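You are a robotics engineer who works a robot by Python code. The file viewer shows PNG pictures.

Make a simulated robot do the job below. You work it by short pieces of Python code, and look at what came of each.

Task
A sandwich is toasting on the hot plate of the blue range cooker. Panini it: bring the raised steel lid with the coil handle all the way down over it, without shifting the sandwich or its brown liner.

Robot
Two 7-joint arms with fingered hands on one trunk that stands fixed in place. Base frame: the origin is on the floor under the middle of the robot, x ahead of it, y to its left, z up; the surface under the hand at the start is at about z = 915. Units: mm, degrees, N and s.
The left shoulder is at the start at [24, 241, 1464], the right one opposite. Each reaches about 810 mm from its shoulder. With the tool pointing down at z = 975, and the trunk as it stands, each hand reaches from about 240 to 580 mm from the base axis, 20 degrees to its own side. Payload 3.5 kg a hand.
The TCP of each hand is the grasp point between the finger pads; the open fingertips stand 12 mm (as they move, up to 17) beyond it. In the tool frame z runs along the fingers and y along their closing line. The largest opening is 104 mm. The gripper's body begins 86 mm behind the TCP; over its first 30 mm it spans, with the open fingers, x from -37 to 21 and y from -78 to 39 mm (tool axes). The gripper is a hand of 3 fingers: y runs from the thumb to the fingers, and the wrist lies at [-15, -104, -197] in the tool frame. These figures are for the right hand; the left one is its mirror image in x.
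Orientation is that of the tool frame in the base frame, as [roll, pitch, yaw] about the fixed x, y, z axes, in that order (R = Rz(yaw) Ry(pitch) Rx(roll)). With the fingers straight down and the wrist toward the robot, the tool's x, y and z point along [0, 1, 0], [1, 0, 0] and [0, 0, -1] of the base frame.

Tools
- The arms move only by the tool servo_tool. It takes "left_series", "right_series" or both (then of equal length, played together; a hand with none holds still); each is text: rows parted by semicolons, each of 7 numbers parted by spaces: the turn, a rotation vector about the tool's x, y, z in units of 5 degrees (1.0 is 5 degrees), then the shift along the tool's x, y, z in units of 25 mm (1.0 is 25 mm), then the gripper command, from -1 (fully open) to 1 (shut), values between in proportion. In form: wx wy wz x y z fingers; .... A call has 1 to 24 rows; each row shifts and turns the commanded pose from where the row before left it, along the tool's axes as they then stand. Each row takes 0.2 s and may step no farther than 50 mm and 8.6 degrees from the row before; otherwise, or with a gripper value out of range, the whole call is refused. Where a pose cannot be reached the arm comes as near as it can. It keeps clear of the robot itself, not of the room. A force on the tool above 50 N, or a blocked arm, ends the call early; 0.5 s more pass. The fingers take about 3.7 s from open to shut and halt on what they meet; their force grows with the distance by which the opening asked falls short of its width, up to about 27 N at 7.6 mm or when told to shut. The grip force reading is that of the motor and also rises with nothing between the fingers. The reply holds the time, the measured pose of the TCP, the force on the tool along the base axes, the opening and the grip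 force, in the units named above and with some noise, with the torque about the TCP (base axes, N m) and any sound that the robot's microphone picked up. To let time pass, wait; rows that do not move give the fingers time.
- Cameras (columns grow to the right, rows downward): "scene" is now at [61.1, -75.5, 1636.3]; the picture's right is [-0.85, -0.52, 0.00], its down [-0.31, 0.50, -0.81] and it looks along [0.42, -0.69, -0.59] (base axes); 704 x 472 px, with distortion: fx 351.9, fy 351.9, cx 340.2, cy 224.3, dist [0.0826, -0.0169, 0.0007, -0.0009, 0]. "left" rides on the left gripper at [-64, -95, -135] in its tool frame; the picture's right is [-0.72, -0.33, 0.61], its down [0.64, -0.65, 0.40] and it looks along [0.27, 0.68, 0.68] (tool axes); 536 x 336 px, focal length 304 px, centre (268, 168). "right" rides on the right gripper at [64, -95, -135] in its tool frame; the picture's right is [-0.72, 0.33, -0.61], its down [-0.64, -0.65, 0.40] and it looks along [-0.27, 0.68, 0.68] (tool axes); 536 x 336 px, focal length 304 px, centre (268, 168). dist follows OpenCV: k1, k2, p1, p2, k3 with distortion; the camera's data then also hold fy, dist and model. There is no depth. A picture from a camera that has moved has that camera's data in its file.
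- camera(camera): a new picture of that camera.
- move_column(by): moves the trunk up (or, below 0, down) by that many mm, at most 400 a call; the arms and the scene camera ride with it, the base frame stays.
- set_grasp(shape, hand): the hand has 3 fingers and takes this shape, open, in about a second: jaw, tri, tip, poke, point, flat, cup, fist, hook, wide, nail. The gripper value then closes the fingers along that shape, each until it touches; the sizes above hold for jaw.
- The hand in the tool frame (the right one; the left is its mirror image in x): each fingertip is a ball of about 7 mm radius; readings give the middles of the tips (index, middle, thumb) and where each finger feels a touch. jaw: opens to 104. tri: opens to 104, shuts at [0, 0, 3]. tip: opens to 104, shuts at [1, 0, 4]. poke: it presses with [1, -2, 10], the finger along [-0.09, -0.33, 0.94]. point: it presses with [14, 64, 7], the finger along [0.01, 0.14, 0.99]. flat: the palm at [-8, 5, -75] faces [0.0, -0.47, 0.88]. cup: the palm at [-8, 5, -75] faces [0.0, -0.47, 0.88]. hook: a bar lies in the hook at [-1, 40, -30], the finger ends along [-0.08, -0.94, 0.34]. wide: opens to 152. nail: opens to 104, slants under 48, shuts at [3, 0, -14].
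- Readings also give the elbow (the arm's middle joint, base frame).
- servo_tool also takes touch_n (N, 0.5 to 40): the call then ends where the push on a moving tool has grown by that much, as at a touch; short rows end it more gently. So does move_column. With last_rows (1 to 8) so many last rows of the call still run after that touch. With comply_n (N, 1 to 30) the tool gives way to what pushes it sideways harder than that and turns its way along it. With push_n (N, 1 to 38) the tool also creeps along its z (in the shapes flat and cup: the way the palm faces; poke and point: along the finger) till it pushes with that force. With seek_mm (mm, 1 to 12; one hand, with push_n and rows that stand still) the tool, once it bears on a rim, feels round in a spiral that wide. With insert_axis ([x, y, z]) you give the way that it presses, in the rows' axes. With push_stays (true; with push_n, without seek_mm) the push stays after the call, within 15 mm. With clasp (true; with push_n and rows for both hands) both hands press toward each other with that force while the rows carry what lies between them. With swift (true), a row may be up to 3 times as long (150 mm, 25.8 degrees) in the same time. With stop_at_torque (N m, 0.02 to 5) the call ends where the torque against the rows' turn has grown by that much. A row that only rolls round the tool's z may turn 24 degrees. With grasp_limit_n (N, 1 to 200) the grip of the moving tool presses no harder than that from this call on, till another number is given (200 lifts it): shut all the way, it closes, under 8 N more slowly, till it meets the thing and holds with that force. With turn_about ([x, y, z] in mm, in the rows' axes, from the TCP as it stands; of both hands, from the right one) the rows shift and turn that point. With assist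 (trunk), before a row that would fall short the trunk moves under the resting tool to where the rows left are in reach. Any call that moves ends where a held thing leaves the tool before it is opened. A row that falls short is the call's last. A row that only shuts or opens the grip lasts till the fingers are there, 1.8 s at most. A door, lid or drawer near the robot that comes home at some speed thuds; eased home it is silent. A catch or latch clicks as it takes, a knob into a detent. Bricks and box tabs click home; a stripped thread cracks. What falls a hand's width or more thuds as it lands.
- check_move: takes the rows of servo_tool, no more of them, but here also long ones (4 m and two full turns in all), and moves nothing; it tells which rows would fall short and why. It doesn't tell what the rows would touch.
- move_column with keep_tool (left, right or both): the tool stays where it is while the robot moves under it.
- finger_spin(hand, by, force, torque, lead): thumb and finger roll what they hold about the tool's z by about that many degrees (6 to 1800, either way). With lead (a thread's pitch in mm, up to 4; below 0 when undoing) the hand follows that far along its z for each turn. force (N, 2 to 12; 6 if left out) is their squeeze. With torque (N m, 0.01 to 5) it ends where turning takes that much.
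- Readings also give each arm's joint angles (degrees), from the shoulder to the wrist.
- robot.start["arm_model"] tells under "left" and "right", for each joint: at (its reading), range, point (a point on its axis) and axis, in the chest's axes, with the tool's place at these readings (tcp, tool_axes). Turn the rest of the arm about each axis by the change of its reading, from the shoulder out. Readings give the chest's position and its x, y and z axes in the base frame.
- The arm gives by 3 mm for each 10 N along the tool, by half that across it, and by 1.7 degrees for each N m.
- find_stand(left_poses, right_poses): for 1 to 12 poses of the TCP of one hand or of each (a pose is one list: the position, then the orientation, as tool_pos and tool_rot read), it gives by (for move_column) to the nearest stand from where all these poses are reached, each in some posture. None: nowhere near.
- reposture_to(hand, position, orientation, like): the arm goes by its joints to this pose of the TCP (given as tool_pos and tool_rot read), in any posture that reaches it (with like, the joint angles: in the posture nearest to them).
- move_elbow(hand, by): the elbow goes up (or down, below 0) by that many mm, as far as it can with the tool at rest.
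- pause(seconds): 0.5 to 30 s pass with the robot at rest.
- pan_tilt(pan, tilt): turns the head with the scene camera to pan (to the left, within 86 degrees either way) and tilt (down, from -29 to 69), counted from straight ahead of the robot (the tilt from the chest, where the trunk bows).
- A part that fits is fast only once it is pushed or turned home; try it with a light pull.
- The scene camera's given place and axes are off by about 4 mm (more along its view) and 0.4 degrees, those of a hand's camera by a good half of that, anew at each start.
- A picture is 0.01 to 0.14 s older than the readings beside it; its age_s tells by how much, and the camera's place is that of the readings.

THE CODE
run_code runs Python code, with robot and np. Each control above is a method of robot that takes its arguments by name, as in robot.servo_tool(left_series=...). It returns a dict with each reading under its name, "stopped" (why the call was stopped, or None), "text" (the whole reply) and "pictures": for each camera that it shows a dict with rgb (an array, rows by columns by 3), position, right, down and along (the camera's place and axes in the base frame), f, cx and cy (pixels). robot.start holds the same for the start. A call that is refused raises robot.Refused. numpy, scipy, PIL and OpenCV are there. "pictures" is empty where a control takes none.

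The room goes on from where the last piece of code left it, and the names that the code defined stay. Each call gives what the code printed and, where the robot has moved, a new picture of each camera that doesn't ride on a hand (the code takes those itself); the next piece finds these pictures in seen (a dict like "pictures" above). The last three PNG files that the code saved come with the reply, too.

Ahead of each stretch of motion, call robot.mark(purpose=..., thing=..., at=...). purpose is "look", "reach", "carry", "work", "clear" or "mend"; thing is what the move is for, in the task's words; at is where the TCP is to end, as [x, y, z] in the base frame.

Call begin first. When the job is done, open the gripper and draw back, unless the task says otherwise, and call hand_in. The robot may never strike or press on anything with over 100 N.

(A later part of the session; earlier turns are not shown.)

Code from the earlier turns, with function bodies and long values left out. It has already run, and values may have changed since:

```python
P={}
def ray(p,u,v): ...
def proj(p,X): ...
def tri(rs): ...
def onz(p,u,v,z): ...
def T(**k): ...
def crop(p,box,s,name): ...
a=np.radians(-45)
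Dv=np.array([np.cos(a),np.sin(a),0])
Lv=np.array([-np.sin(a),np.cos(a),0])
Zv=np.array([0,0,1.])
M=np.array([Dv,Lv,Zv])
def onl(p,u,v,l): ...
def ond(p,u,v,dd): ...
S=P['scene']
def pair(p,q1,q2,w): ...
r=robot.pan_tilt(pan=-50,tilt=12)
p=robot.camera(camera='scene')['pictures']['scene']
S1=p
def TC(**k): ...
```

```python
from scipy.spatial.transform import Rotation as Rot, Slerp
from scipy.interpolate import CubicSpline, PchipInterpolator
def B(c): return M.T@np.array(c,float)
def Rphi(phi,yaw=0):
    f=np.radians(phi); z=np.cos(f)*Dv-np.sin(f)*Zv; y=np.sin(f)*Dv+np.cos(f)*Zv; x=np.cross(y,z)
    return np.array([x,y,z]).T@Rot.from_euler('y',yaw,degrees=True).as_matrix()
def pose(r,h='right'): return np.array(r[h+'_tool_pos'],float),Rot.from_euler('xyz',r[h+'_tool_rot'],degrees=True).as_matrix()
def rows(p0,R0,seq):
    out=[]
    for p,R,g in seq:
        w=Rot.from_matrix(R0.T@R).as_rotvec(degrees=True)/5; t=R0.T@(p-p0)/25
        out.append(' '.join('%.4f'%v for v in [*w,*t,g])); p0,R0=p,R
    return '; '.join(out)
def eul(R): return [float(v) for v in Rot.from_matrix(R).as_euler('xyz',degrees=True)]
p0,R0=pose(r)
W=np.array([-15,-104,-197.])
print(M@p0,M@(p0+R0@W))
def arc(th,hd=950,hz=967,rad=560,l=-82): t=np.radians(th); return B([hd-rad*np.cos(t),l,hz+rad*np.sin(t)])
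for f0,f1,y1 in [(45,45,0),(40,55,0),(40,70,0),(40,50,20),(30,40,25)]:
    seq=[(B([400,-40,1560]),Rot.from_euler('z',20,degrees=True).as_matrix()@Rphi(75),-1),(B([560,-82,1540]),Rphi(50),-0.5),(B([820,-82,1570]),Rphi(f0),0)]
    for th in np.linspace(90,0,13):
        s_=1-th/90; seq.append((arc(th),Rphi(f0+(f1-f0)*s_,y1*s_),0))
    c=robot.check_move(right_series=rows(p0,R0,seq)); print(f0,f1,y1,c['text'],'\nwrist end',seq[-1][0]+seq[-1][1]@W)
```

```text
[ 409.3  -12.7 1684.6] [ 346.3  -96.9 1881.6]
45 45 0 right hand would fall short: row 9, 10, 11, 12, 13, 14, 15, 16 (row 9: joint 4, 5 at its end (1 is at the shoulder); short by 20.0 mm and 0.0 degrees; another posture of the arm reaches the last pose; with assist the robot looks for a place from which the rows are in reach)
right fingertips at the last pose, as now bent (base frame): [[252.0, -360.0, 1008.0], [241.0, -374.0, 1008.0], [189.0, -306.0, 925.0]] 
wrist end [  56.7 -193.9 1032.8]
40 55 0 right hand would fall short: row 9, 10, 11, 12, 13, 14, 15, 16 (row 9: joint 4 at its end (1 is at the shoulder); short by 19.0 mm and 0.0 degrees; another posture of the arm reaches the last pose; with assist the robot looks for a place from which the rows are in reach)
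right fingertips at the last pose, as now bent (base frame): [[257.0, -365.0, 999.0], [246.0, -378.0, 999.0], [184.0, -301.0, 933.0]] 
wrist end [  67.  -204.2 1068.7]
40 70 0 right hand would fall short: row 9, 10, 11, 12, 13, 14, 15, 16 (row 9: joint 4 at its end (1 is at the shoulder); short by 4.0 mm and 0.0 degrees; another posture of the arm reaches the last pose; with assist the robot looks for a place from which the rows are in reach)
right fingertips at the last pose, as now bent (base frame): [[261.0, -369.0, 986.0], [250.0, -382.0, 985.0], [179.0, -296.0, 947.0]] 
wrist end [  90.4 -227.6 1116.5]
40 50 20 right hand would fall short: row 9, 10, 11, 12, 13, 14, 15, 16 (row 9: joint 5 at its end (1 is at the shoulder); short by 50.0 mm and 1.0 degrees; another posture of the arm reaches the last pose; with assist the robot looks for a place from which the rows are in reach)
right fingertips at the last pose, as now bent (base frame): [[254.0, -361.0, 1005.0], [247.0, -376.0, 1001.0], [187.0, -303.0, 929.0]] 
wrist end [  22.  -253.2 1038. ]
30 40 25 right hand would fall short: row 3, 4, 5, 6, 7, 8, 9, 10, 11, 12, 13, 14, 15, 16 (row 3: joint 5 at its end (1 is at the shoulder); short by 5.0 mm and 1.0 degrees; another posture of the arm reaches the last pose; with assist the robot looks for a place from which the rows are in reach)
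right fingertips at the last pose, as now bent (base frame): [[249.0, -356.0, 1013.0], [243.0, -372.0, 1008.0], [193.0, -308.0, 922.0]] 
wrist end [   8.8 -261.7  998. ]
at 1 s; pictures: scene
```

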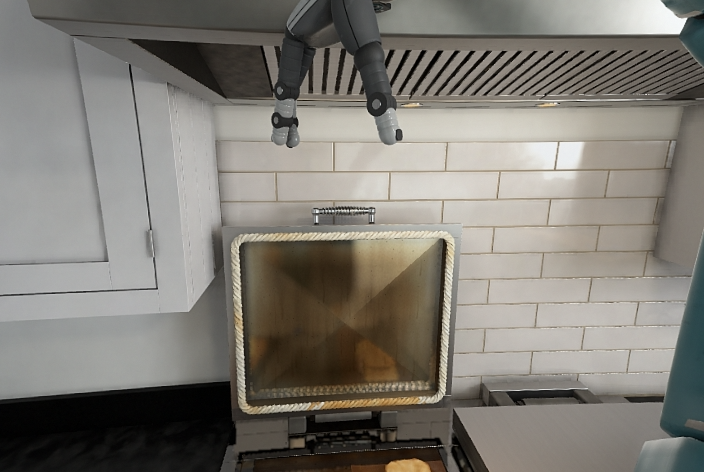

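```python
from scipy.optimize import least_squares
AM=robot.start['arm_model']['right']; q_at=np.array(AM['at']); RG=np.array(AM['range']); PT=np.array(AM['point']); AX=np.array(AM['axis']); AX/=np.linalg.norm(AX,axis=1)[:,None]
def rod(a,t):
    K=np.array([[0,-a[2],a[1]],[a[2],0,-a[0]],[-a[1],a[0],0]]); return np.eye(3)+np.sin(t)*K+(1-np.cos(t))*K@K
CP=np.array(r['chest position']); CA=np.array(r['chest axes']).T
def fk(q,dz=0):
    R=np.eye(3); t=np.zeros(3); pts=[]
    for i in range(7):
        pts.append(R@PT[i]+t); Ri=rod(AX[i],np.radians(q[i]-q_at[i])); t=t+R@(PT[i]-Ri@PT[i]); R=R@Ri
    c=CP+[0,0,dz]
    return c+CA@(R@np.array(AM['tcp'])+t),CA@R@np.array(AM['tool_axes']).T,c+np.array(pts)@CA.T
mid=RG.mean(1); half=(RG[:,1]-RG[:,0])/2
def ik(p,R,q0,dz=0,w=0.02):
    def f(q):
        a,b,_=fk(q,dz); return np.r_[a-p,Rot.from_matrix(R.T@b).as_rotvec(degrees=True)*4,w*(q-q0),1.0*((q-mid)/half)**4]
    s=least_squares(f,np.clip(q0,RG[:,0]+.1,RG[:,1]-.1),bounds=(RG[:,0],RG[:,1]),max_nfev=60); return s.x,np.linalg.norm(s.fun[:6])
print(fk(q_at)[0],fk(q_at)[2])
for dz in (100,150):
  for f0,f1 in [(42,60)]:
    seq=[(B([400,-40,1560]),Rot.from_euler('z',20,degrees=True).as_matrix()@Rphi(75),-1),(B([560,-82,1540]),Rphi(50),-0.5),(B([700,-82,1550]),Rphi(45),-0.5),(B([820,-82,1570]),Rphi(f0),0)]
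    for th in np.linspace(90,0,13):
        s_=1-th/90; seq.append((arc(th),Rphi(f0+(f1-f0)*s_),0))
    q=q_at.copy(); print(dz)
    for p,R,g in seq:
        q,e=ik(p,R,q,dz); print(M@p,q,round(e,1),M@fk(q,dz)[2][3])
rng=np.random.default_rng(0)
for th,f in ((90,42),(45,50),(0,60)):
    print(th)
    for i in range(8):
        q,e=ik(arc(th),Rphi(f),mid+half*rng.uniform(-.8,.8,7),130,w=0.0)
        if e<2: print(q,M@fk(q,130)[2][3])
```

```text
[ 280.5 -299.7 1686.4] [[  24.1 -174.3 1464.7]
 [  24.1 -241.3 1464.7]
 [   9.9 -301.4 1530.8]
 [  -4.1 -427.8 1701.8]
 [  50.4 -404.7 1774.2]
 [ 176.1 -314.8 1883.6]
 [ 209.2 -314.8 1839.7]]
100
[ 400.  -40. 1560.] [ 15.8 115.   38.5 144.  -77.2  94.1 -96.3] 39.1 [ 364.3 -352.9 1709.1]
[ 560.  -82. 1540.] [  16.5  124.7   -5.8  144.  -132.    83.3  -73.3] 40.5 [ 350.7 -343.4 1735.4]
[ 700.  -82. 1550.] [  10.8  117.5  -16.1  127.5 -158.4   71.1  -72.1] 0.0 [ 382.1 -342.8 1699.6]
[ 820.  -82. 1570.] [ -13.9  119.6   -0.5   98.1 -160.7   52.7  -70.1] 0.0 [ 419.2 -293.  1701.7]
[ 950.  -82. 1527.] [ -56.3  130.2   14.4   50.6 -159.5   26.   -56. ] 0.0 [ 476.6 -183.8 1650.6]
[ 876.9  -82.  1522.2] [ -34.4  122.5    6.8   81.2 -163.8   43.   -60.6] 0.0 [ 449.7 -248.9 1683.3]
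[ 805.1  -82.  1507.9] [ -20.2  128.7  -10.3  102.4 -164.    52.9  -50. ] 1.6 [ 421.4 -257.3 1727.2]
[ 735.7  -82.  1484.4] [ -15.8  135.5  -17.9  119.5 -164.    62.3  -40.1] 4.1 [ 401.8 -247.1 1757.5]
[ 670.  -82. 1452.] [ -21.6  147.   -21.4  133.6 -164.    71.8  -22.7] 6.3 [ 393.8 -192.3 1783.4]
[ 609.1  -82.  1411.3] [ -30.5  147.   -17.7  144.  -164.    86.6  -15.4] 6.8 [ 416.2 -167.8 1763.1]
[ 554.  -82. 1363.] [ -52.6  144.1   -6.9  144.  -164.   104.3   -8.5] 28.2 [ 463.9 -131.3 1687.1]
[ 505.7  -82.  1307.9] [ -66.   145.5    0.   144.  -161.2  109.5   -3.1] 34.5 [ 477.8 -105.  1637. ]
[ 465.  -82. 1247.] [ -66.   142.5   -0.4  144.  -164.    99.6   -6. ] 68.2 [ 480.9 -120.4 1633.2]
[ 432.6  -82.  1181.3] [ -66.   141.2   -0.9  144.  -164.    89.9   -7.1] 108.5 [ 482.  -126.8 1631.6]
[ 409.1  -82.  1111.9] [ -66.   137.5   -0.8  143.7 -164.    82.3  -10.4] 153.9 [ 484.2 -145.5 1626.5]
[ 394.8  -82.  1040.1] [ -66.   126.7    0.5  137.7 -164.    71.1  -21.7] 202.0 [ 483.7 -199.3 1610. ]
[390. -82. 967.] [ -66.    96.7    5.8  127.5 -164.    55.3  -53.4] 248.2 [ 432.  -332.4 1553.6]
150
[ 400.  -40. 1560.] [  3.7 111.4  40.5 144.  -83.   94.5 -95.1] 68.5 [ 391.9 -336.8 1743.1]
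[ 560.  -82. 1540.] [   1.2  125.9   -6.2  144.  -141.7   84.7  -60.8] 51.9 [ 380.7 -308.7 1789.3]
[ 700.  -82. 1550.] [ -10.4  138.3  -20.4  128.3 -164.    67.6  -38.4] 2.9 [ 383.1 -252.3 1824.2]
[ 820.  -82. 1570.] [ -25.   137.   -13.9   98.8 -164.    50.7  -39.5] 6.2 [ 420.5 -218.9 1797.2]
[ 950.  -82. 1527.] [ -63.4  142.8  -13.1   49.7 -164.    25.3  -17.2] 2.3 [ 479.1 -127.3 1693.1]
[ 876.9  -82.  1522.2] [ -45.6  144.5  -16.8   80.2 -164.    40.8  -21.6] 8.8 [ 452.7 -145.7 1761.3]
[ 805.1  -82.  1507.9] [ -36.6  147.   -19.8  101.3 -164.    52.8  -20.5] 11.2 [ 430.8 -154.4 1795.5]
[ 735.7  -82.  1484.4] [ -32.5  147.   -19.5  117.9 -164.    65.   -19.8] 12.4 [ 421.2 -163.8 1807.4]
[ 670.  -82. 1452.] [ -35.2  147.   -17.5  131.  -164.    78.5  -15.7] 12.5 [ 427.4 -156.5 1800. ]
[ 609.1  -82.  1411.3] [ -45.9  147.   -12.9  139.9 -164.    93.6   -8.4] 10.0 [ 449.2 -132.  1766.1]
[ 554.  -82. 1363.] [ -63.1  147.    -5.7  143.5 -164.   108.5   -0.5] 4.0 [ 473.9 -103.1 1700.3]
[ 505.7  -82.  1307.9] [ -66.   144.8   -2.4  144.  -164.   103.7   -2.8] 41.2 [ 478.9 -109.9 1685.8]
[ 465.  -82. 1247.] [ -66.   142.7   -1.6  144.  -164.    94.4   -5.2] 88.7 [ 480.8 -119.8 1683.4]
[ 432.6  -82.  1181.3] [ -66.   139.5   -1.2  143.2 -164.    85.3   -8.6] 137.0 [ 483.2 -135.9 1679.2]
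[ 409.1  -82.  1111.9] [ -66.   131.5   -0.2  138.8 -164.    74.6  -17. ] 186.5 [ 485.2 -175.8 1667.6]
[ 394.8  -82.  1040.1] [ -66.   114.5    2.1  132.1 -164.    63.3  -34.3] 235.5 [ 471.4 -257.3 1638.4]
[390. -82. 967.] [ -18.1   -7.2   22.2   44.6 -164.   -45.6 -172. ] 61.4 [ 118.3 -185.  1321.5]
90
[ 78.4  16.6  70.   50.6 -14.9 -23.3 -50. ] [ 462.8  -36.9 1544.8]
[ 57.8  37.7  12.8  50.6 -10.4 -31.2  17.3] [ 471.9 -137.6 1491. ]
[ -59.2  135.8    1.1   50.6 -164.    25.9  -35.6] [ 478.7 -159.4 1678.7]
45
0
[-26.4  -0.1  -6.2  68.4  74.4  49.2 -45. ] [ 106.2 -230.  1313. ]
[ -6.1  27.1 -67.   68.3 -54.2 -84.9 141.8] [ 252.9 -249.1 1314.7]
[-18.3  18.7 -40.   68.4 105.8  71.2 -44.9] [ 191.5 -261.8 1311.7]
[-26.3  -9.3   8.2  68.4  56.2  40.1 -39.1] [  78.7 -199.3 1315.7]
[  33.1  -23.   147.    68.2   73.2  -72.  -149.2] [ 207.7   12.8 1342.3]
[  33.1  -23.   147.    68.2   73.2  -72.  -149.2] [ 207.7   12.8 1342.3]
[  33.1  -23.   147.    68.2   73.2  -72.  -149.2] [ 207.7   12.8 1342.3]
at 1 s; pictures: none, as the robot has not moved
```

```python
def ik(p,R,q0,dz=0,w=0.02,n=200):
    def f(q):
        a,b,_=fk(q,dz); return np.r_[(a-p)*.3,Rot.from_matrix(R.T@b).as_rotvec(degrees=True)*1.2,w*(q-q0),1.0*((q-mid)/half)**4]
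    s=least_squares(f,np.clip(q0,RG[:,0]+.1,RG[:,1]-.1),bounds=(RG[:,0],RG[:,1]),max_nfev=n); return s.x,np.linalg.norm(s.fun[:6])/.3
for dz in (60,100,140):
  for f0,f1 in [(42,62)]:
    seq=[(B([700,-82,1550]),Rphi(45),-0.5),(B([820,-82,1570]),Rphi(f0),0)]
    for th in np.linspace(90,0,13):
        s_=min(1,(1-th/90)*1.5); seq.append((arc(th),Rphi(f0+(f1-f0)*s_),0))
    q=np.array([57.8,37.7,12.8,50.6,-10.4,-31.2,17.3]); print(dz)
    for p,R,g in seq:
        q,e=ik(p,R,q,dz); print(M@p,q,round(e,1),M@fk(q,dz)[2][3])
```

```text
60
[ 700.  -82. 1550.] [ 40.   30.4  22.2 125.4  -7.5 -92.2   7.9] 0.2 [ 431.  -139.3 1344.8]
[ 820.  -82. 1570.] [ 50.5  34.4  19.2  95.9  -6.4 -69.4   8.1] 0.1 [ 457.8 -135.5 1388.7]
[ 950.  -82. 1527.] [ 68.3  36.9  13.9  49.1  -9.9 -36.9   8.4] 0.2 [ 482.2 -123.  1460.8]
[ 876.9  -82.  1522.2] [ 52.8  33.8  20.1  79.5  -7.2 -56.9   7.6] 0.1 [ 460.7 -129.2 1395.6]
[ 805.1  -82.  1507.9] [ 42.8  29.8  24.2 100.8  -7.1 -71.4   7. ] 0.0 [ 436.2 -131.6 1352.8]
[ 735.7  -82.  1484.4] [ 34.6  25.   27.  118.2  -8.1 -82.5   6.3] 0.0 [ 406.9 -131.1 1316.8]
[ 670.  -82. 1452.] [ 26.5  18.8  28.6 132.9 -10.2 -90.2   5.5] 0.1 [ 368.6 -128.7 1283. ]
[ 609.1  -82.  1411.3] [ 17.7  11.5  28.4 144.  -13.5 -93.3   5.3] 5.1 [ 317.7 -127.9 1252.3]
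[ 554.  -82. 1363.] [  9.9   5.3  22.6 144.  -22.9 -90.    9.6] 43.9 [ 267.7 -128.2 1233.6]
[ 505.7  -82.  1307.9] [-12.6   1.2   9.9 144.  -39.3 -74.   30.5] 58.9 [ 166.6 -190.8 1224.8]
[ 465.  -82. 1247.] [-33.6   1.9   2.5 144.  -49.2 -61.9  51.3] 42.2 [  92.6 -264.7 1259.4]
[ 432.6  -82.  1181.3] [-45.3   3.8  -1.1 144.  -51.9 -57.7  61.7] 1.3 [  62.6 -306.  1294.6]
[ 409.1  -82.  1111.9] [-47.2   5.1  -6.  130.6 -65.2 -53.4  80.3] 0.1 [  60.7 -314.5 1301.6]
[ 394.8  -82.  1040.1] [-43.4   7.5 -10.2 114.  -75.4 -53.5  97.7] 0.1 [  78.8 -310.6 1289.6]
[390. -82. 967.] [-35.8   9.1 -14.5  94.4 -82.5 -54.8 113.8] 0.1 [ 106.7 -291.6 1267.4]
100
[ 700.  -82. 1550.] [ 31.9  26.7  25.3 127.5  -8.4 -86.5   9. ] 0.2 [ 403.9 -144.3 1352.7]
[ 820.  -82. 1570.] [ 43.6  32.1  22.4  98.1  -7.  -65.4   9.2] 0.1 [ 441.7 -139.3 1400.2]
[ 950.  -82. 1527.] [ 62.4  35.8  17.   50.7 -10.6 -33.6   9.7] 0.2 [ 475.8 -124.4 1475.6]
[ 876.9  -82.  1522.2] [ 46.9  31.8  22.9  80.7  -7.7 -52.9   8.7] 0.1 [ 447.8 -131.8 1410.9]
[ 805.1  -82.  1507.9] [ 36.7  27.2  26.7 101.8  -7.6 -66.5   8.2] 0.0 [ 417.2 -135.4 1367.8]
[ 735.7  -82.  1484.4] [ 27.9  21.9  29.  118.8  -8.6 -76.4   7.9] 0.0 [ 381.1 -137.3 1332.1]
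[ 670.  -82. 1452.] [ 18.8  15.6  30.  132.9 -10.4 -82.5   8.1] 0.1 [ 334.8 -140.4 1300.1]
[ 609.1  -82.  1411.3] [  7.6   8.5  28.9 143.9 -13.3 -83.4  10.1] 0.2 [ 272.3 -151.6 1273.8]
[ 554.  -82. 1363.] [ -4.4   3.1  22.2 144.  -22.5 -75.5  18.8] 30.9 [ 207.  -172.6 1262.9]
[ 505.7  -82.  1307.9] [-23.5  -0.7  12.8 144.  -35.8 -62.   36.1] 34.6 [ 120.5 -224.4 1277.9]
[ 465.  -82. 1247.] [-37.7  -1.    6.5 144.  -42.8 -56.1  49. ] 12.3 [  70.  -268.6 1310.3]
[ 432.6  -82.  1181.3] [-45.1  -0.6   0.9 136.1 -55.6 -49.5  65.9] 0.1 [  47.4 -290.2 1333.5]
[ 409.1  -82.  1111.9] [-45.1   2.1  -4.2 121.4 -70.6 -47.9  86.8] 0.1 [  55.4 -298.1 1333.6]
[ 394.8  -82.  1040.1] [-39.9   5.4  -9.2 103.7 -81.  -50.4 105.4] 0.1 [  81.5 -293.3 1317.7]
[390. -82. 967.] [-30.7   7.4 -14.6  81.8 -88.1 -53.6 122.8] 0.1 [ 116.4 -269.4 1294. ]
140
[ 700.  -82. 1550.] [ 24.5  22.8  27.6 128.4  -9.4 -79.8  10.4] 0.2 [ 373.6 -150.2 1365.5]
[ 820.  -82. 1570.] [ 37.3  29.7  24.9  99.2  -7.8 -60.8  10.8] 0.1 [ 423.8 -143.7 1415.1]
[ 950.  -82. 1527.] [ 57.6  34.5  19.6  50.5 -12.  -29.5  11.5] 0.2 [ 468.7 -125.4 1495.1]
[ 876.9  -82.  1522.2] [ 41.8  29.9  25.   80.8  -8.6 -48.3  10.2] 0.1 [ 434.2 -134.7 1429.6]
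[ 805.1  -82.  1507.9] [ 31.2  24.8  28.5 101.7  -8.3 -61.    9.7] 0.0 [ 397.6 -140.  1386.7]
[ 735.7  -82.  1484.4] [ 21.8  18.9  30.4 118.3  -9.3 -69.8   9.8] 0.0 [ 354.9 -144.3 1352.2]
[ 670.  -82. 1452.] [ 12.   12.4  30.6 131.6 -11.2 -74.3  10.9] 0.1 [ 301.5 -151.9 1323.9]
[ 609.1  -82.  1411.3] [ -0.1   5.8  28.4 141.3 -14.6 -73.5  14.6] 0.1 [ 234.2 -169.2 1305.7]
[ 554.  -82. 1363.] [-14.1   0.4  22.4 144.  -22.2 -65.6  23.6] 10.4 [ 160.9 -198.7 1306.3]
[ 505.7  -82.  1307.9] [-29.   -2.9  14.8 144.  -32.2 -56.6  36.5] 6.5 [  93.8 -236.  1328.7]
[ 465.  -82. 1247.] [-39.1  -3.8   8.1 139.3 -43.  -49.7  50.7] 0.1 [  55.8 -263.  1354.8]
[ 432.6  -82.  1181.3] [-43.6  -3.    2.3 127.4 -61.1 -43.4  72.6] 0.1 [  43.4 -277.4 1368.8]
[ 409.1  -82.  1111.9] [-42.    1.2  -3.6 111.7 -76.7 -45.1  95.2] 0.1 [  61.3 -286.1 1363.3]
[ 394.8  -82.  1040.1] [-35.4   4.9  -9.7  92.3 -86.5 -49.7 114.4] 0.1 [  93.6 -277.5 1344.7]
[390. -82. 967.] [-24.2   6.5 -16.4  66.9 -93.1 -54.5 133.2] 0.2 [ 134.6 -243.2 1320.2]
at 1 s; pictures: none, as the robot has not moved
```

```python
HP=[([6,59,3],9),([-11,59,4],9),([0,-60,2],9),([8,55,-40],11),([-14,55,-40],11),([8,28,-88],13),([-16,28,-88],13),([0,-55,-50],14),([-5,-10,-120],30),([-10,-55,-160],35),([64,-95,-135],30),([-15,-104,-197],50)]
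HPp=np.array([h[0] for h in HP],float); HPr=np.array([h[1] for h in HP],float)
BOX={'hood':([450,-1100,1772],[1100,230,2300]),'lid':([900,-380,930],[1100,210,1545]),'cab':([750,230,1360],[1100,900,2200]),'top':([330,-1100,0],[1100,1000,1000])}
def body(q,dz):
    p,R,J=fk(q,dz); pts=list(p+HPp@R.T); rad=list(HPr)
    for s in (0,.25,.5,.75): pts.append(J[3]+(J[5]-J[3])*s); rad.append(60)
    return np.array(pts),np.array(rad),p
def clear(q,dz):
    pts,rad,p=body(q,dz); c=pts@M.T
    o={k:(np.linalg.norm(np.maximum(0,np.maximum(np.array(a)-c,c-np.array(b))),axis=1)-rad).min() for k,(a,b) in BOX.items()}
    o['head']=(np.linalg.norm(pts-[20,0,1660+dz],axis=1)-rad-115).min()
    return o,p
def jpath(qa,qb,dz=0,show=False):
    pa=fk(qa,dz)[0]; pb=fk(qb,dz)[0]; u=(pb-pa)/np.linalg.norm(pb-pa); m={}; dev=0; low=1e9
    for s in np.linspace(0,1,21):
        o,p=clear(qa+(qb-qa)*s,dz); t=np.clip((p-pa)@u,0,np.linalg.norm(pb-pa)); dv=np.linalg.norm(p-pa-t*u); dev=max(dev,dv); low=min(low,p[2])
        for k in o: m[k]=min(m.get(k,1e9),round(o[k]))
        if show: print(round(s,2),M@p,{k:round(v) for k,v in o.items()},round(dv))
    return m,round(dev),round(min(pa[2],pb[2])-low)
qn=np.array([37,30,25,99,-8,-61,11.])
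qT,e=ik(B([790,-82,1600]),Rphi(42),qn,160); print(qT,e)
print(jpath(q_at,qT,0,True))
for c,Rr in [([380,-30,1560],R0),([380,-80,1520],R0),([380,-150,1500],R0),([400,-200,1500],Rphi(90)),([450,-150,1600],Rphi(70)),([520,-100,1640],Rphi(45)),([600,-100,1620],Rphi(42)),([650,-100,1550],Rphi(42))]:
    q=q_at.copy(); sl=Slerp([0,1],Rot.from_matrix([R0,Rr]))
    for s in np.linspace(.2,1,5): q,e=ik(p0+(B(c)-p0)*s,sl(s).as_matrix(),q,0,w=0.05)
    print(c,q,round(e),jpath(q,qT))
```

```text
[ 35.3  28.9  25.3 107.1  -7.8 -66.8  10.4] 0.018437733983120867
0.0 [ 410.3  -13.6 1686.4] {'hood': -4, 'lid': 452, 'cab': 349, 'top': 642, 'head': 185} 0
0.05 [ 416.2    5.1 1697.5] {'hood': -13, 'lid': 450, 'cab': 333, 'top': 623, 'head': 210} 22
0.1 [ 421.1   19.4 1716.1] {'hood': -22, 'lid': 451, 'cab': 321, 'top': 602, 'head': 238} 46
0.15 [ 426.6   27.2 1740.9] {'hood': -30, 'lid': 454, 'cab': 313, 'top': 579, 'head': 246} 70
0.2 [ 434.    27.2 1769.9] {'hood': -35, 'lid': 453, 'cab': 306, 'top': 555, 'head': 258} 96
0.25 [ 444.9   18.5 1800.5] {'hood': -50, 'lid': 450, 'cab': 302, 'top': 530, 'head': 278} 123
0.3 [ 460.2    1.2 1829.7] {'hood': -50, 'lid': 427, 'cab': 301, 'top': 504, 'head': 306} 153
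0.35 [ 480.7  -23.9 1854.7] {'hood': -42, 'lid': 403, 'cab': 302, 'top': 477, 'head': 341} 183
0.4 [ 506.5  -55.  1872.7] {'hood': -30, 'lid': 381, 'cab': 306, 'top': 451, 'head': 366} 214
0.45 [ 537.2  -89.8 1881.5] {'hood': -30, 'lid': 360, 'cab': 315, 'top': 424, 'head': 378} 245
0.5 [ 572.1 -125.6 1879.4] {'hood': -29, 'lid': 342, 'cab': 328, 'top': 398, 'head': 388} 272
0.55 [ 609.9 -159.4 1865.7] {'hood': -14, 'lid': 305, 'cab': 345, 'top': 372, 'head': 396} 292
0.6 [ 648.9 -188.4 1840.4] {'hood': -14, 'lid': 261, 'cab': 357, 'top': 347, 'head': 403} 302
0.65 [ 687.1 -210.1 1804.6] {'hood': -11, 'lid': 225, 'cab': 368, 'top': 324, 'head': 408} 302
0.7 [ 722.7 -222.5 1759.8] {'hood': -9, 'lid': 202, 'cab': 374, 'top': 301, 'head': 412} 289
0.75 [ 753.6 -224.2 1708.2] {'hood': 10, 'lid': 193, 'cab': 370, 'top': 281, 'head': 413} 265
0.8 [ 778.2 -214.8 1652.5] {'hood': 60, 'lid': 142, 'cab': 362, 'top': 262, 'head': 414} 228
0.85 [ 794.9 -194.7 1595.3] {'hood': 109, 'lid': 114, 'cab': 336, 'top': 245, 'head': 412} 181
0.9 [ 802.8 -164.6 1539.3] {'hood': 156, 'lid': 71, 'cab': 303, 'top': 230, 'head': 409} 126
0.95 [ 801.2 -126.4 1486.9] {'hood': 200, 'lid': 55, 'cab': 272, 'top': 218, 'head': 404} 65
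1.0 [ 790.  -82. 1440.] {'hood': 227, 'lid': 59, 'cab': 247, 'top': 207, 'head': 398} 0
({'hood': -50, 'lid': 55, 'cab': 247, 'top': 207, 'head': 185}, 302, 0)
[380, -30, 1560] [  23.3  120.4   35.9  124.3  -55.3   87.8 -133. ] 0 ({'hood': -30, 'lid': 59, 'cab': 247, 'top': 207, 'head': 119}, 340, 0)
[380, -80, 1520] [  38.5  104.3   28.2  133.1  -59.3  100.2 -130.6] 0 ({'hood': -23, 'lid': 59, 'cab': 247, 'top': 207, 'head': 134}, 347, 0)
[380, -150, 1500] [  85.3  115.2  -17.6  134.4  -54.7  100.2 -146.7] 2 ({'hood': -30, 'lid': 59, 'cab': 247, 'top': 207, 'head': 123}, 395, 0)
[400, -200, 1500] [  74.   128.6  -11.5  137.6  -65.6  106.  -115.8] 0 ({'hood': -30, 'lid': 59, 'cab': 247, 'top': 207, 'head': 149}, 399, 0)
[450, -150, 1600] [  49.1  127.3   15.   129.2  -79.1  101.7 -111.7] 0 ({'hood': -30, 'lid': 59, 'cab': 247, 'top': 207, 'head': 172}, 279, 0)
[520, -100, 1640] [  36.4  125.1   17.7  135.9 -109.9   92.8 -100.9] 0 ({'hood': -30, 'lid': 59, 'cab': 247, 'top': 207, 'head': 159}, 229, 0)
[600, -100, 1620] [  33.5  114.9    7.2  131.8 -129.3   87.8 -104. ] 0 ({'hood': -11, 'lid': 59, 'cab': 221, 'top': 207, 'head': 227}, 243, 0)
[650, -100, 1550] [  39.2  108.4  -14.   132.7 -145.2   82.4  -99.2] 1 ({'hood': -11, 'lid': 59, 'cab': 181, 'top': 207, 'head': 278}, 302, 0)
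at 1 s; pictures: none, as the robot has not moved
```

```python
def bez(Q,s):
    from math import comb
    n=len(Q)-1; return sum(comb(n,i)*s**i*(1-s)**(n-i)*Q[i] for i in range(n+1))
SS=np.linspace(0,1,19)
def opt(qT):
    def f(x):
        Q=[q_at,x[:7],x[7:],qT]; res=[]; pp=None
        for s in SS:
            q=bez(Q,s); o,p=clear(q,0); R=fk(q)[1]
            res+= [2*max(0,min(70,-4+450*s)-o['hood']),2*max(0,120-o['head']),2*max(0,50-o['lid']),max(0,(p@Lv)-10)]
            res+=list(3*np.maximum(0,np.abs(q-mid)-half+8))
            if pp is not None: res+=list(p-pp)+list(4*Rot.from_matrix(Rp.T@R).as_rotvec(degrees=True))+list(1.2*(q-qp))
            pp,Rp,qp=p,R,q
        return np.array(res)
    s=least_squares(f,np.r_[q_at+(qT-q_at)/3,q_at+(qT-q_at)*2/3],max_nfev=40); return [q_at,s.x[:7],s.x[7:],qT],s.cost
QQ={}
for zt in (1440,1580):
    qT,e=ik(B([790,-82,zt]),Rphi(42),qn,0); Q,c=opt(qT); QQ[zt]=Q; print(zt,c)
    for s in SS[::2]:
        q=bez(Q,s); o,p=clear(q,0); _,R,J=fk(q); print(M@p,np.round(M@R[:,2],2)*100,q,M@J[3],round(o['hood']),round(o['head']))
```

```text
1440 69151.9235008256
[ 410.3  -13.6 1686.4] [   0.    0. -100.] [  12.7  138.4   39.6   89.8  -47.2   93.5 -151.6] [ 299.6 -305.4 1701.8] -4 185
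[ 353.5  -29.9 1644.5] [-31.  47. -83.] [  17.2  107.6   55.   113.6  -50.6   91.7 -109.9] [ 374.  -363.6 1578.5] 42 177
[ 353.6  -42.7 1627.1] [-51.  79. -34.] [ 19.1  77.8  62.6 128.1 -56.5  88.2 -79.9] [ 417.5 -348.3 1432. ] 67 177
[ 385.6  -50.1 1624.1] [-53.  80.  29.] [ 19.2  50.4  63.9 135.  -63.1  81.9 -59.2] [ 411.1 -282.2 1305.5] 76 217
[ 438.9  -59.1 1618.2] [-33.  52.  79.] [ 18.6  27.2  60.5 135.9 -68.3  72.  -45.2] [ 366.5 -200.9 1224.8] 128 291
[ 506.8  -67.3 1598.5] [ 3. 12. 99.] [ 18.1   9.6  53.8 132.4 -70.4  57.4 -35.6] [ 313.5 -131.5 1190. ] 155 372
[ 584.1  -72.5 1562.9] [ 43. -25.  87.] [ 18.7  -0.6  45.4 126.2 -67.3  37.3 -27.6] [ 279.7  -86.2 1184. ] 176 370
[ 669.5  -73.4 1511.5] [ 77. -45.  46.] [ 21.1  -1.8  36.8 118.8 -57.1  10.5 -19. ] [ 283.   -69.  1189.8] 203 368
[ 753.2  -69.3 1454.5] [ 93. -35. -13.] [ 26.3   7.4  29.6 111.9 -37.9 -23.9  -7.1] [ 332.5  -84.  1207.8] 246 381
[ 790.  -82. 1440.] [ 74.  -0. -67.] [ 35.3  28.9  25.3 107.1  -7.8 -66.8  10.4] [ 417.4 -145.1 1267.4] 227 398
1580 68413.23189633145
[ 410.3  -13.6 1686.4] [   0.    0. -100.] [  12.7  138.4   39.6   89.8  -47.2   93.5 -151.6] [ 299.6 -305.4 1701.8] -4 185
[ 350.2  -33.  1653.8] [-31.  49. -82.] [  18.9  106.2   54.7  113.   -49.8   89.9 -113.8] [ 375.3 -366.2 1571.3] 42 178
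[ 347.3  -41.8 1647.8] [-52.  79. -31.] [ 21.9  77.   60.8 127.7 -56.8  82.9 -85.2] [ 419.9 -344.9 1429.2] 66 172
[ 377.4  -48.4 1662.8] [-57.  75.  34.] [ 23.2  51.6  59.8 135.  -65.5  72.4 -64.2] [ 420.7 -276.7 1315.3] 67 208
[ 432.6  -62.8 1676.4] [-40.  40.  82.] [ 23.8  31.1  53.7 136.4 -73.4  58.  -48.9] [ 391.6 -198.1 1245.1] 88 281
[ 504.3  -76.2 1673.3] [ -8.  -4. 100.] [ 25.2  16.4  44.4 133.  -77.8  39.6 -37.6] [ 358.2 -130.9 1215.3] 82 352
[ 584.1  -79.4 1653.6] [ 30. -42.  85.] [ 28.4   8.5  34.  126.1 -76.1  16.8 -28.5] [ 342.9  -83.6 1214.1] 79 354
[ 671.4  -70.4 1621.3] [ 67. -59.  45.] [ 34.9   8.2  24.3 117.1 -65.5 -10.6 -19.7] [ 360.   -58.9 1234.2] 91 355
[ 758.9  -59.1 1584.6] [ 88. -46. -12.] [ 45.8  16.6  17.4 107.2 -43.6 -42.8  -9.6] [ 411.9  -63.1 1282.1] 116 361
[ 790.  -82. 1580.] [ 74.   0. -67.] [ 62.3  34.6  15.2  97.7  -7.5 -80.1   3.7] [ 474.4 -118.1 1373.6] 88 372
at 1 s; pictures: none, as the robot has not moved
```

```python
import time
def opt2(qT,init,N=20):
    def node(k,q,prev):
        s=k/N; o,p=clear(q,0); R=fk(q)[1]
        res=[2*max(0,min(80,-4+600*s)-o['hood']),2*max(0,130-o['head']),2*max(0,50-o['lid']),max(0,(p@Lv)-10)]+list(3*np.maximum(0,np.abs(q-mid)-half+10))
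        pp,Rp,qp=prev
        res+=list(1.3*(p-pp))+list(5*Rot.from_matrix(Rp.T@R).as_rotvec(degrees=True))+list(1.5*(q-qp))
        return res,(p,R,q)
    def f(x):
        Q=np.vstack([x.reshape(-1,7),qT]); prev=(*fk(q_at)[:2],q_at); res=[]
        for k in range(N): a,prev=node(k+1,Q[k],prev); res+=a
        return np.array(res)
    sp=np.zeros((24*N,7*(N-1)))
    for k in range(N): sp[24*k:24*k+24,max(0,7*(k-1)):7*(k+1)]=1
    x0=np.array([bez(init,k/N) for k in range(1,N)]).ravel()
    s=least_squares(f,x0,jac_sparsity=sp,max_nfev=60); return np.vstack([q_at,s.x.reshape(-1,7),qT]),s.cost
t=time.time()
qT=QQ[1440][-1]
RES=[]
for init in (QQ[1440],[q_at,np.array([20,60,70,110,-40,20,-120.]),np.array([30,30,60,110,-20,-20,-30.]),qT]):
    Q,c=opt2(qT,init); RES.append(Q); print(c,time.time()-t,'rot',sum(Rot.from_matrix(fk(a)[1].T@fk(b)[1]).magnitude()*57.3 for a,b in zip(Q,Q[1:])))
    for q in Q[::2]:
        o,p=clear(q,0); _,R,J=fk(q); print(M@p,np.round(M@R[:,2],2)*100,q,M@J[3],round(o['hood']),round(o['head']))
    seq=[(*fk(q)[:2],-1) for q in Q[1:]]
    print(robot.check_move(right_series=rows(p0,R0,seq))['text'])
```

```text
91998.85143181609 3.415766716003418 rot 327.4940553304851
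[ 410.3  -13.6 1686.4] [   0.    0. -100.] [  12.7  138.4   39.6   89.8  -47.2   93.5 -151.6] [ 299.6 -305.4 1701.8] -4 185
[ 367.2  -24.3 1610.6] [-27.  44. -86.] [  19.9  100.5   49.9  120.1  -54.6   87.9 -118.5] [ 389. -366. 1543.] 47 173
[ 385.   -32.7 1568.9] [-66.  60. -45.] [  21.1   65.5   48.6  123.1  -55.4   89.9 -111.6] [ 426.8 -315.3 1372.7] 79 231
[ 427.8  -42.4 1560.6] [-89.  45.   7.] [  22.9   46.7   42.4  109.5  -47.4   91.9 -110.3] [ 417.8 -252.5 1294.3] 123 288
[ 473.7  -51.6 1551.4] [-81.  14.  57.] [  24.5   30.1   39.7   98.9  -38.7   90.8 -102.7] [ 392.4 -185.4 1243.6] 204 351
[ 523.9  -60.5 1540.5] [-45. -22.  87.] [ 25.4  14.8  39.8  94.6 -30.8  83.2 -90.4] [ 354.1 -121.4 1213.6] 204 383
[ 578.2  -69.3 1526.5] [  5. -49.  87.] [ 26.    0.8  41.2  97.9 -25.4  66.8 -75.6] [ 309.1  -64.6 1201.8] 204 376
[ 634.9  -77.3 1508.9] [ 53. -60.  61.] [ 27.4  -9.9  42.4 106.6 -24.1  41.2 -59.4] [ 273.9  -21.3 1206.1] 205 349
[ 691.1  -83.5 1487.8] [ 84. -51.  18.] [ 30.2 -11.6  41.  115.6 -26.6   6.7 -40.4] [ 275.7   -5.8 1215.3] 217 341
[ 743.8  -85.4 1463.8] [ 91. -29. -29.] [ 32.6   2.5  34.6 117.4 -25.7 -33.7 -16.9] [ 335.3  -47.3 1222.4] 231 363
[ 790.  -82. 1440.] [ 74.  -0. -67.] [ 35.3  28.9  25.3 107.1  -7.8 -66.8  10.4] [ 417.4 -145.1 1267.4] 227 398
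every row is in reach
right fingertips at the last pose, as now bent (base frame): [[534.0, -642.0, 1483.0], [523.0, -655.0, 1483.0], [474.0, -590.0, 1396.0]]
91699.47195099524 10.243968963623047 rot 322.55894959283586
[ 410.3  -13.6 1686.4] [   0.    0. -100.] [  12.7  138.4   39.6   89.8  -47.2   93.5 -151.6] [ 299.6 -305.4 1701.8] -4 185
[ 370.2  -24.3 1589.8] [-33.  44. -84.] [  21.8   94.5   46.3  122.5  -54.8   87.5 -120.9] [ 400.9 -363.3 1513.1] 36 183
[ 407.7  -34.1 1553.1] [-79.  48. -38.] [  23.4   62.1   39.6  113.6  -50.4   92.9 -122.3] [ 430.9 -299.3 1358. ] 80 266
[ 445.4  -44.7 1546.1] [-95.  27.  13.] [  27.4   44.7   34.4   99.   -41.5   98.  -117.3] [ 425.6 -232.  1294.3] 148 320
[ 487.6  -54.2 1538.8] [-81.  -5.  58.] [  29.4   28.8   34.2   88.7  -32.4   98.1 -106.2] [ 402.6 -164.2 1251.5] 212 356
[ 535.4  -63.3 1529.5] [-42. -38.  83.] [ 29.8  13.8  36.9  86.2 -24.3  89.7 -91.4] [ 364.  -102.4 1223.7] 209 388
[ 588.1  -71.9 1517.1] [  8. -59.  80.] [ 29.6  -0.3  40.6  91.8 -19.5  71.7 -75.7] [ 316.7  -48.9 1211.4] 208 370
[ 643.2  -79.7 1501.3] [ 55. -64.  55.] [ 30.3 -11.   43.4 102.8 -19.2  44.5 -59.6] [ 278.5   -8.6 1214.7] 209 343
[ 697.2  -85.6 1482.6] [ 85. -51.  14.] [ 32.6 -13.2  43.2 113.5 -23.1   9.  -41. ] [ 276.8    5.8 1222.9] 221 335
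[ 747.   -86.6 1461.2] [ 91. -27. -30.] [ 34.    0.9  36.4 116.6 -24.7 -32.4 -17.3] [ 333.8  -38.  1225.8] 234 360
[ 790.  -82. 1440.] [ 74.  -0. -67.] [ 35.3  28.9  25.3 107.1  -7.8 -66.8  10.4] [ 417.4 -145.1 1267.4] 227 398
every row is in reach
right fingertips at the last pose, as now bent (base frame): [[534.0, -642.0, 1483.0], [523.0, -655.0, 1483.0], [474.0, -590.0, 1397.0]]
at 1 s; pictures: scene
```

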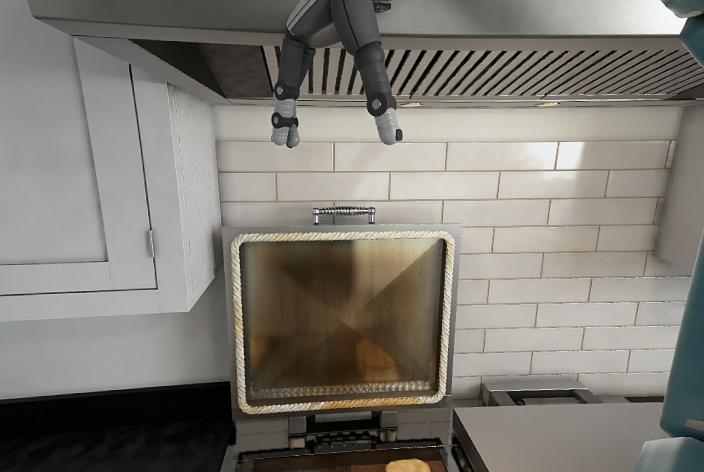

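```python
Q=RES[0]
for dz in (140,160,185):
  for f0,f1,k in [(42,62,1.5),(42,55,1)]:
    seq=[(*fk(q)[:2],-1) for q in Q[2::2]]
    for th in np.linspace(90,0,13):
        s_=min(1,(1-th/90)*k); seq.append((arc(th)-[0,0,dz],Rphi(f0+(f1-f0)*s_),0))
    print(dz,f0,f1,robot.check_move(right_series=rows(p0,R0,seq))['text'].split('\n')[0])
cs=CubicSpline(np.linspace(0,1,len(Q)),Q)
ss=np.linspace(0,1,401); F=[fk(cs(s)) for s in ss]
cum=np.r_[0,np.cumsum([max(Rot.from_matrix(a[1].T@b[1]).magnitude()*57.3/8.2,np.linalg.norm(a[0]-b[0])/24) for a,b in zip(F,F[1:])])]
n=int(np.ceil(cum[-1])); sk=np.interp(np.linspace(0,cum[-1],n+1),cum,ss)[1:]; print(n)
off=p0-fk(q_at)[0]
TR=[(fk(cs(s))[0]+off*(1-s),fk(cs(s))[1],-1+0.85*s) for s in sk]
for s in sk[:10]: o,p=clear(cs(s),0); print(M@p,round(o['hood']),round(o['head']),M@fk(cs(s))[2][5])
```

```text
140 42 62 right hand would fall short: row 17, 18, 19, 20, 21, 22, 23 (row 17: the arm would meet the robot's body; short by 61.0 mm and 2.0 degrees; another posture of the arm reaches the last pose; with assist the robot looks for a place from which the rows are in reach)
140 42 55 right hand would fall short: row 17 (row 17: joint 4 at its end (1 is at the shoulder); short by 21.0 mm and 0.0 degrees; another posture of the arm reaches the last pose; with assist the robot looks for a place from which the rows are in reach)
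160 42 62 every row is in reach
160 42 55 every row is in reach
185 42 62 every row is in reach
185 42 55 every row is in reach
41
[ 399.   -17.  1666.2] 11 180 [ 349.7 -124.4 1856.2]
[ 385.4  -19.3 1647.3] 23 173 [ 347.7 -148.6 1825.9]
[ 373.9  -21.7 1628.5] 37 169 [ 347.7 -171.4 1792.6]
[ 367.   -24.4 1609.6] 47 174 [ 354.  -192.3 1756.8]
[ 364.5  -26.5 1591.3] 49 185 [ 366.2 -209.7 1719.6]
[ 365.2  -27.6 1577.1] 58 203 [ 383.6 -222.  1686.1]
[ 370.8  -29.  1570.5] 67 215 [ 409.4 -229.2 1662.5]
[ 381.   -31.7 1569.1] 77 227 [ 441.3 -233.1 1645.5]
[ 391.7  -34.4 1568. ] 74 240 [ 471.7 -235.  1626.3]
[ 401.3  -36.6 1566. ] 79 252 [ 498.  -234.8 1603.4]
at 1 s; pictures: scene
```

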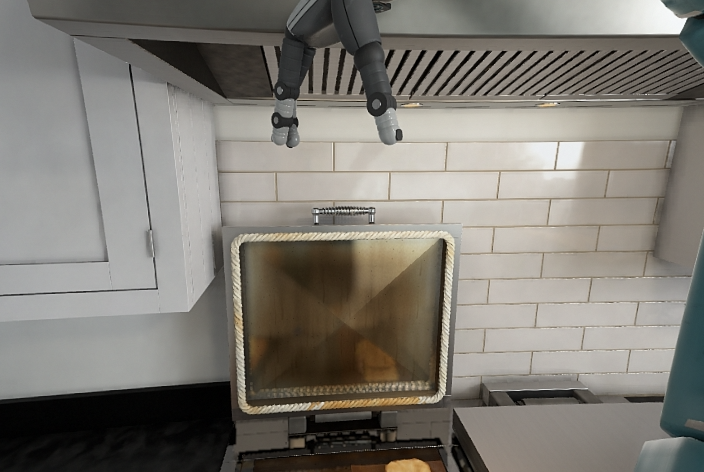

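```python
def st(r):
    p,R=pose(r); print('t',r['t'],'stop',r['stopped'],'pos',M@p,'rot',r['right_tool_rot'],'F',M@np.array(r['right_contact_force']),'Mo',np.round(M@np.array(r['right_moment']),2).tolist(),'w',r['right_grip_width'],r['right_grip_force'],'\n q',r['right_joint angles'],'elb',M@np.array(r['right_elbow']),'chest',r['chest position'])
robot.mark(purpose="reach",thing="coil handle of the steel lid",at=[float(v) for v in TR[-1][0]])
r=robot.servo_tool(right_series=rows(p0,R0,TR[:21])); st(r)
if not r['stopped'] and np.linalg.norm(pose(r)[0]-TR[20][0])<8:
    r=robot.servo_tool(right_series=rows(TR[20][0],TR[20][1],TR[21:])); st(r)
print(r['text'])
H1=robot.camera(camera='right')['pictures']['right']; crop(H1,(0,0,536,336),2,'a.png')
```

```text
t 5.9 stop None pos [ 522.3  -59.5 1541.3] rot [13.5, -28.0, -49.2] F [-0.7  0.4 -1.2] Mo [-0.04, 0.02, 0.0] w 80.6 0.0 
 q [26.5, 15.0, 40.7, 94.2, -32.3, 84.6, -90.0] elb [ 355.  -118.2 1214.7] chest [4.2, -0.6, 1465.0]
t 10.5 stop None pos [ 790.7  -81.2 1442.4] rot [131.8, 0.0, 45.0] F [ 0.1  0.3 -0.7] Mo [-0.0, -0.01, 0.01] w 60.0 0.1 
 q [71.4, -8.2, 63.9, 106.6, -15.2, -54.4, -51.9] elb [ 378.9   63.5 1374.5] chest [4.5, 0.6, 1464.4]
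t: 10.5
left_tool_pos: [343.7, -47.7, 1716.2]
left_tool_rot: [180.0, -0.1, 90.0]
left_contact_force: [-0.8, -0.3, 0.1]
left_moment: [-0.06, 0.01, -0.01]
left_grip_width: 103.8
left_grip_force: 0.0
left_shape: jaw
left_fingertips: [[-6.2, 58.1, 2.8], [11.5, 58.7, 4.3], [-0.8, -59.0, 2.7]]
left_joint angles: [148.4, -12.7, -69.9, 36.0, 90.2, -115.2, 52.4]
left_elbow: [168.9, 147.1, 1713.7]
right_tool_pos: [501.7, -616.5, 1442.4]
right_tool_rot: [131.8, 0.0, 45.0]
right_contact_force: [0.3, 0.1, -0.7]
right_moment: [-0.01, -0.01, 0.01]
right_grip_width: 60.0
right_grip_force: 0.1
right_shape: jaw
right_fingertips: [[6.2, 37.5, 4.9], [-10.4, 36.8, 4.6], [0.2, -38.7, 3.2]]
right_joint angles: [71.4, -8.2, 63.9, 106.6, -15.2, -54.4, -51.9]
right_elbow: [312.8, -223.0, 1374.5]
right joints allow a turn about the tool's z of: [40.0, -200.0]
trunk travel left (down, up): [-559.0, 195.0]
chest position: [4.5, 0.6, 1464.4]
chest axes: [[0.9999, 0.0, -0.0106], [0.0, 1.0, -0.0002], [0.0106, 0.0002, 0.9999]]
head pan, tilt: [-49.9, 12.0]
at 11 s; pictures: scene, a.png
```

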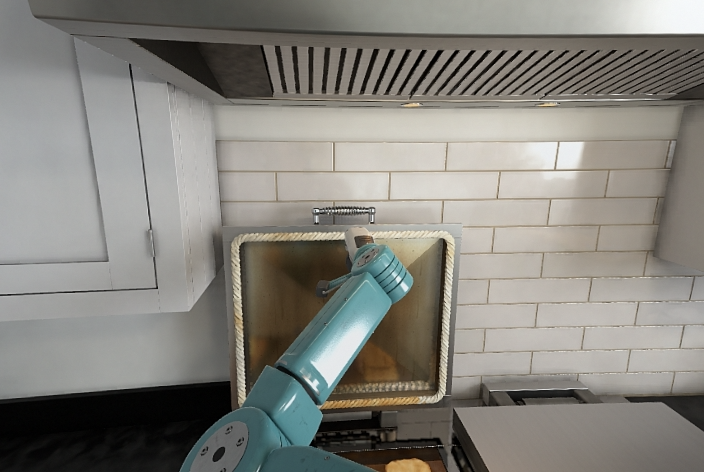

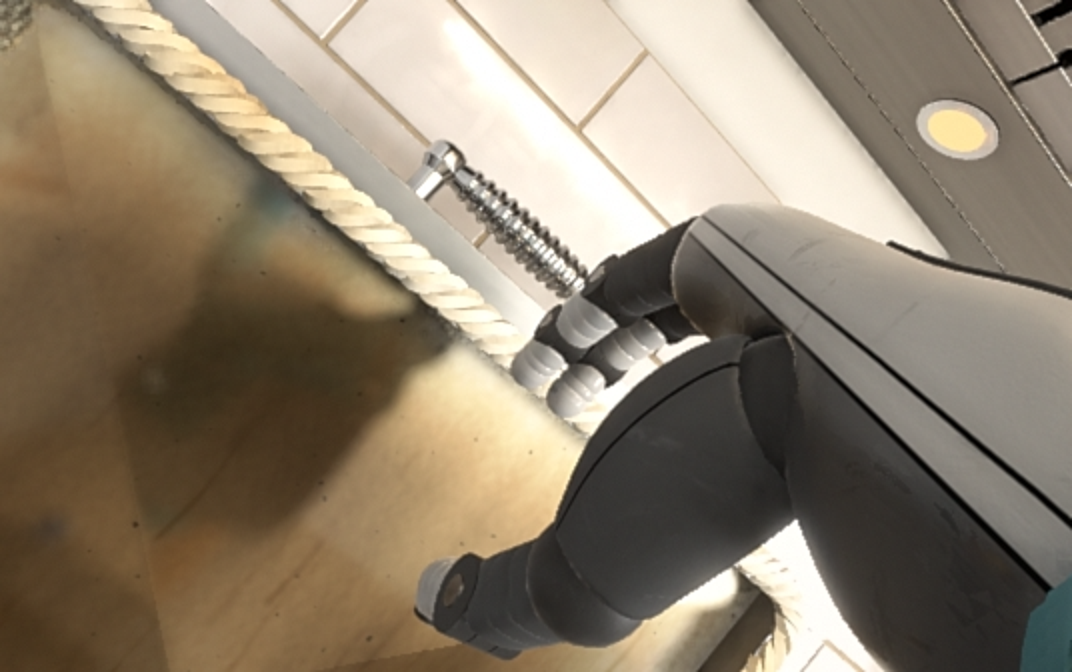

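```python
P['h1']=H1; S2=seen['scene']; P['s2']=S2
print(M@H1['position'])
print('hl',TC(s1=(631.5,422),h1=(443,158)),TC(scene=(486.6,58.5),h1=(443,158)))
print('tile',TC(s1=(552,402),h1=(326,42)),TC(s1=(667,342),h1=(580,128)),TC(s1=(666,284),h1=(646,51)))
def line2d(*obs):
    rs=[]
    for c,u,v in obs:
        o,d=ray(P[c],u/2,v/2); o=M@o; d=M@d; o[1]=0; d[1]=0; rs.append((o,d/np.linalg.norm(d)))
    return tri(rs)
print('rope top',line2d(('s1',690,471),('h1',340,205)),line2d(('scene',550,121),('h1',340,205)))
print('lid edge',line2d(('s1',444,453),('h1',300,88)),line2d(('scene',257,99),('h1',300,88)))
crop(H1,(180,50,320,180),7,'a.png')
```

```text
[ 629.3  -18.2 1461.7]
hl (array([ 985.8,  -10. , 1523.2]), [1.3, 1.3]) (array([ 980.5,  -10.8, 1522.3]), [2.0, 2.0])
tile (array([1062.5,   94.2, 1538.9]), [0.2, 0.2]) (array([1058.9,  -62.2, 1618.9]), [0.6, 0.6]) (array([1061.1,  -61.5, 1694.4]), [0.7, 0.7])
rope top (array([ 958.2,    0. , 1464.7]), [0.0, 0.0]) (array([ 962.8,    0. , 1464.8]), [0.0, 0.0])
lid edge (array([ 953.1,    0. , 1494.6]), [0.0, 0.0]) (array([ 948.1,    0. , 1494.1]), [0.0, 0.0])
at 11 s; pictures: a.png
```

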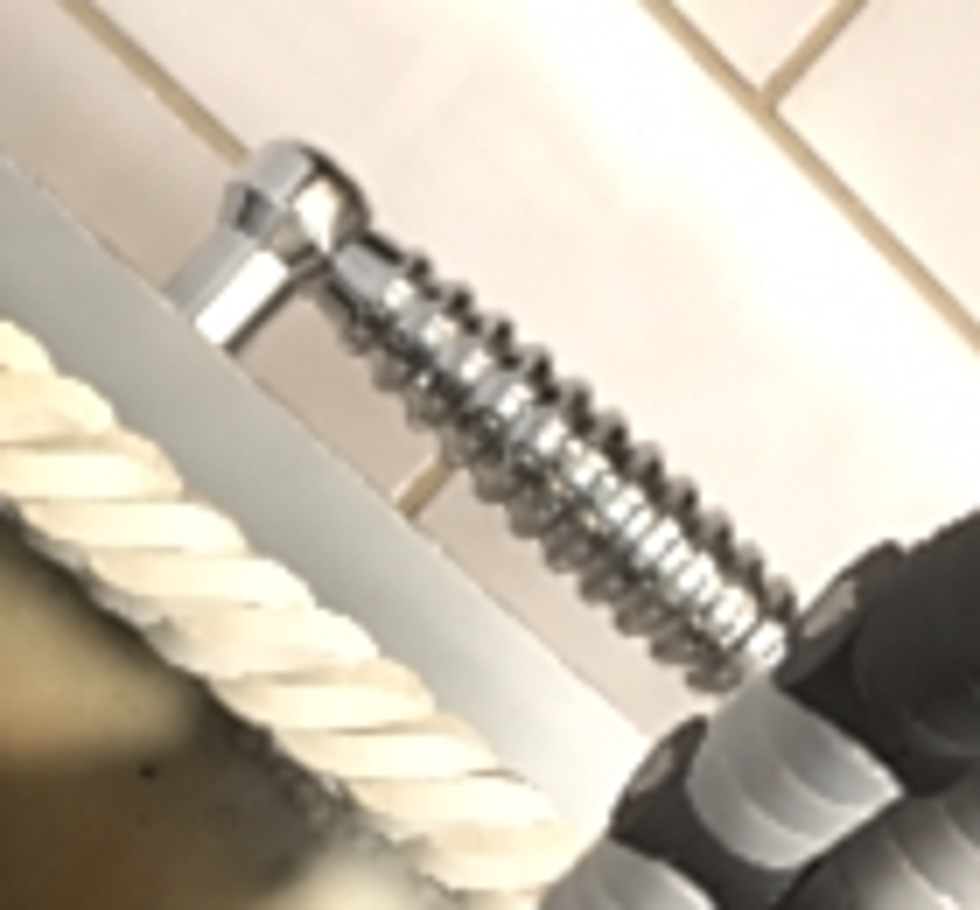

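```python
pc,Rc=TR[-1][:2]
for q4 in (2,10,20,30):
    q=qn.copy(); q[3]=q4; J=fk(q)[2]; print(q4,np.linalg.norm(J[5]-J[1]),np.linalg.norm(fk(q)[0]-J[5]))
for dz in (60,120,160):
  for f in (30,36,42,48):
    o=[]
    for d in (975,985,995):
        t=robot.check_move(right_series=rows(pc,Rc,[(B([900,-82,1560-dz]),Rphi(f),0),(B([d,-82,1523-dz]),Rphi(f),0)]))['text'].split('\n')[0]
        o.append('ok' if t.startswith('every') else t[t.find('short by'):][:38])
    print(dz,f,o)
print(robot.find_stand(right_poses=[[*map(float,B([995,-82,1523])),*eul(Rphi(42))]]))
print(robot.find_stand(right_poses=[[*map(float,B([983,-82,1523])),*eul(Rphi(42))]]))
for dz in (100,120,140,160):
  for f0,f1,k in [(36,62,1.5),(36,55,1)]:
    seq=[(B([900,-82,1560-dz]),Rphi(f0),0)]
    for th in np.linspace(90,0,19):
        s_=min(1,(1-th/90)*k); seq.append((arc(th,975,960,563)-[0,0,dz],Rphi(f0+(f1-f0)*s_),0))
    print(dz,f0,f1,robot.check_move(right_series=rows(pc,Rc,seq))['text'].split('\n')[0])
```

```text
2 580.8715340259042 223.6787417580131
10 582.7626726013401 223.6786124020883
20 581.1405105245752 223.67865780252362
30 575.1024955501429 223.67893173737428
60 30 ['ok', 'ok', 'short by 6.0 mm and 0.0 degrees; no cl']
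60 36 ['ok', 'ok', 'short by 10.0 mm and 0.0 degrees; no c']
60 42 ['ok', 'short by 6.0 mm and 0.0 degrees; no cl', 'short by 17.0 mm and 0.0 degrees; no c']
60 48 ['short by 4.0 mm and 0.0 degrees; the l', 'short by 16.0 mm and 0.0 degrees; no c', 'short by 27.0 mm and 0.0 degrees; no c']
120 30 ['ok', 'ok', 'short by 8.0 mm and 0.0 degrees; the l']
120 36 ['ok', 'ok', 'short by 9.0 mm and 0.0 degrees; no cl']
120 42 ['ok', 'ok', 'short by 15.0 mm and 0.0 degrees; no c']
120 48 ['ok', 'short by 10.0 mm and 0.0 degrees; no c', 'short by 20.0 mm and 0.0 degrees; no c']
160 30 ['ok', 'short by 4.0 mm and 0.0 degrees; the l', 'short by 14.0 mm and 0.0 degrees; the ']
160 36 ['ok', 'ok', 'short by 12.0 mm and 0.0 degrees; the ']
160 42 ['ok', 'short by 6.0 mm and 0.0 degrees; the l', 'short by 16.0 mm and 0.0 degrees; no c']
160 48 ['ok', 'short by 10.0 mm and 0.0 degrees; no c', 'short by 21.0 mm and 0.0 degrees; no c']
{'stopped': None, 'text': 'by: None', 'by': None, 'pictures': {}}
{'stopped': None, 'text': 'by: None', 'by': None, 'pictures': {}}
100 36 62 right hand would fall short: row 11, 12, 13, 14, 15, 16, 17, 18, 19, 20 (row 11: joint 4 at its end (1 is at the shoulder); short by 37.0 mm and 2.0 degrees; another posture of the arm reaches the last pose; with assist the robot looks for a place from which the rows are in reach)
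100 36 55 right hand would fall short: row 11, 12 (row 11: joint 4 at its end (1 is at the shoulder); short by 19.0 mm and 0.0 degrees; another posture of the arm reaches the last pose; with assist the robot looks for a place from which the rows are in reach)
120 36 62 right hand would fall short: row 11, 12, 13 (row 11: joint 4 at its end (1 is at the shoulder); short by 7.0 mm and 0.0 degrees; another posture of the arm reaches the last pose; with assist the robot looks for a place from which the rows are in reach)
120 36 55 every row is in reach
140 36 62 every row is in reach
140 36 55 every row is in reach
160 36 62 every row is in reach
160 36 55 every row is in reach
at 11 s; pictures: scene
```

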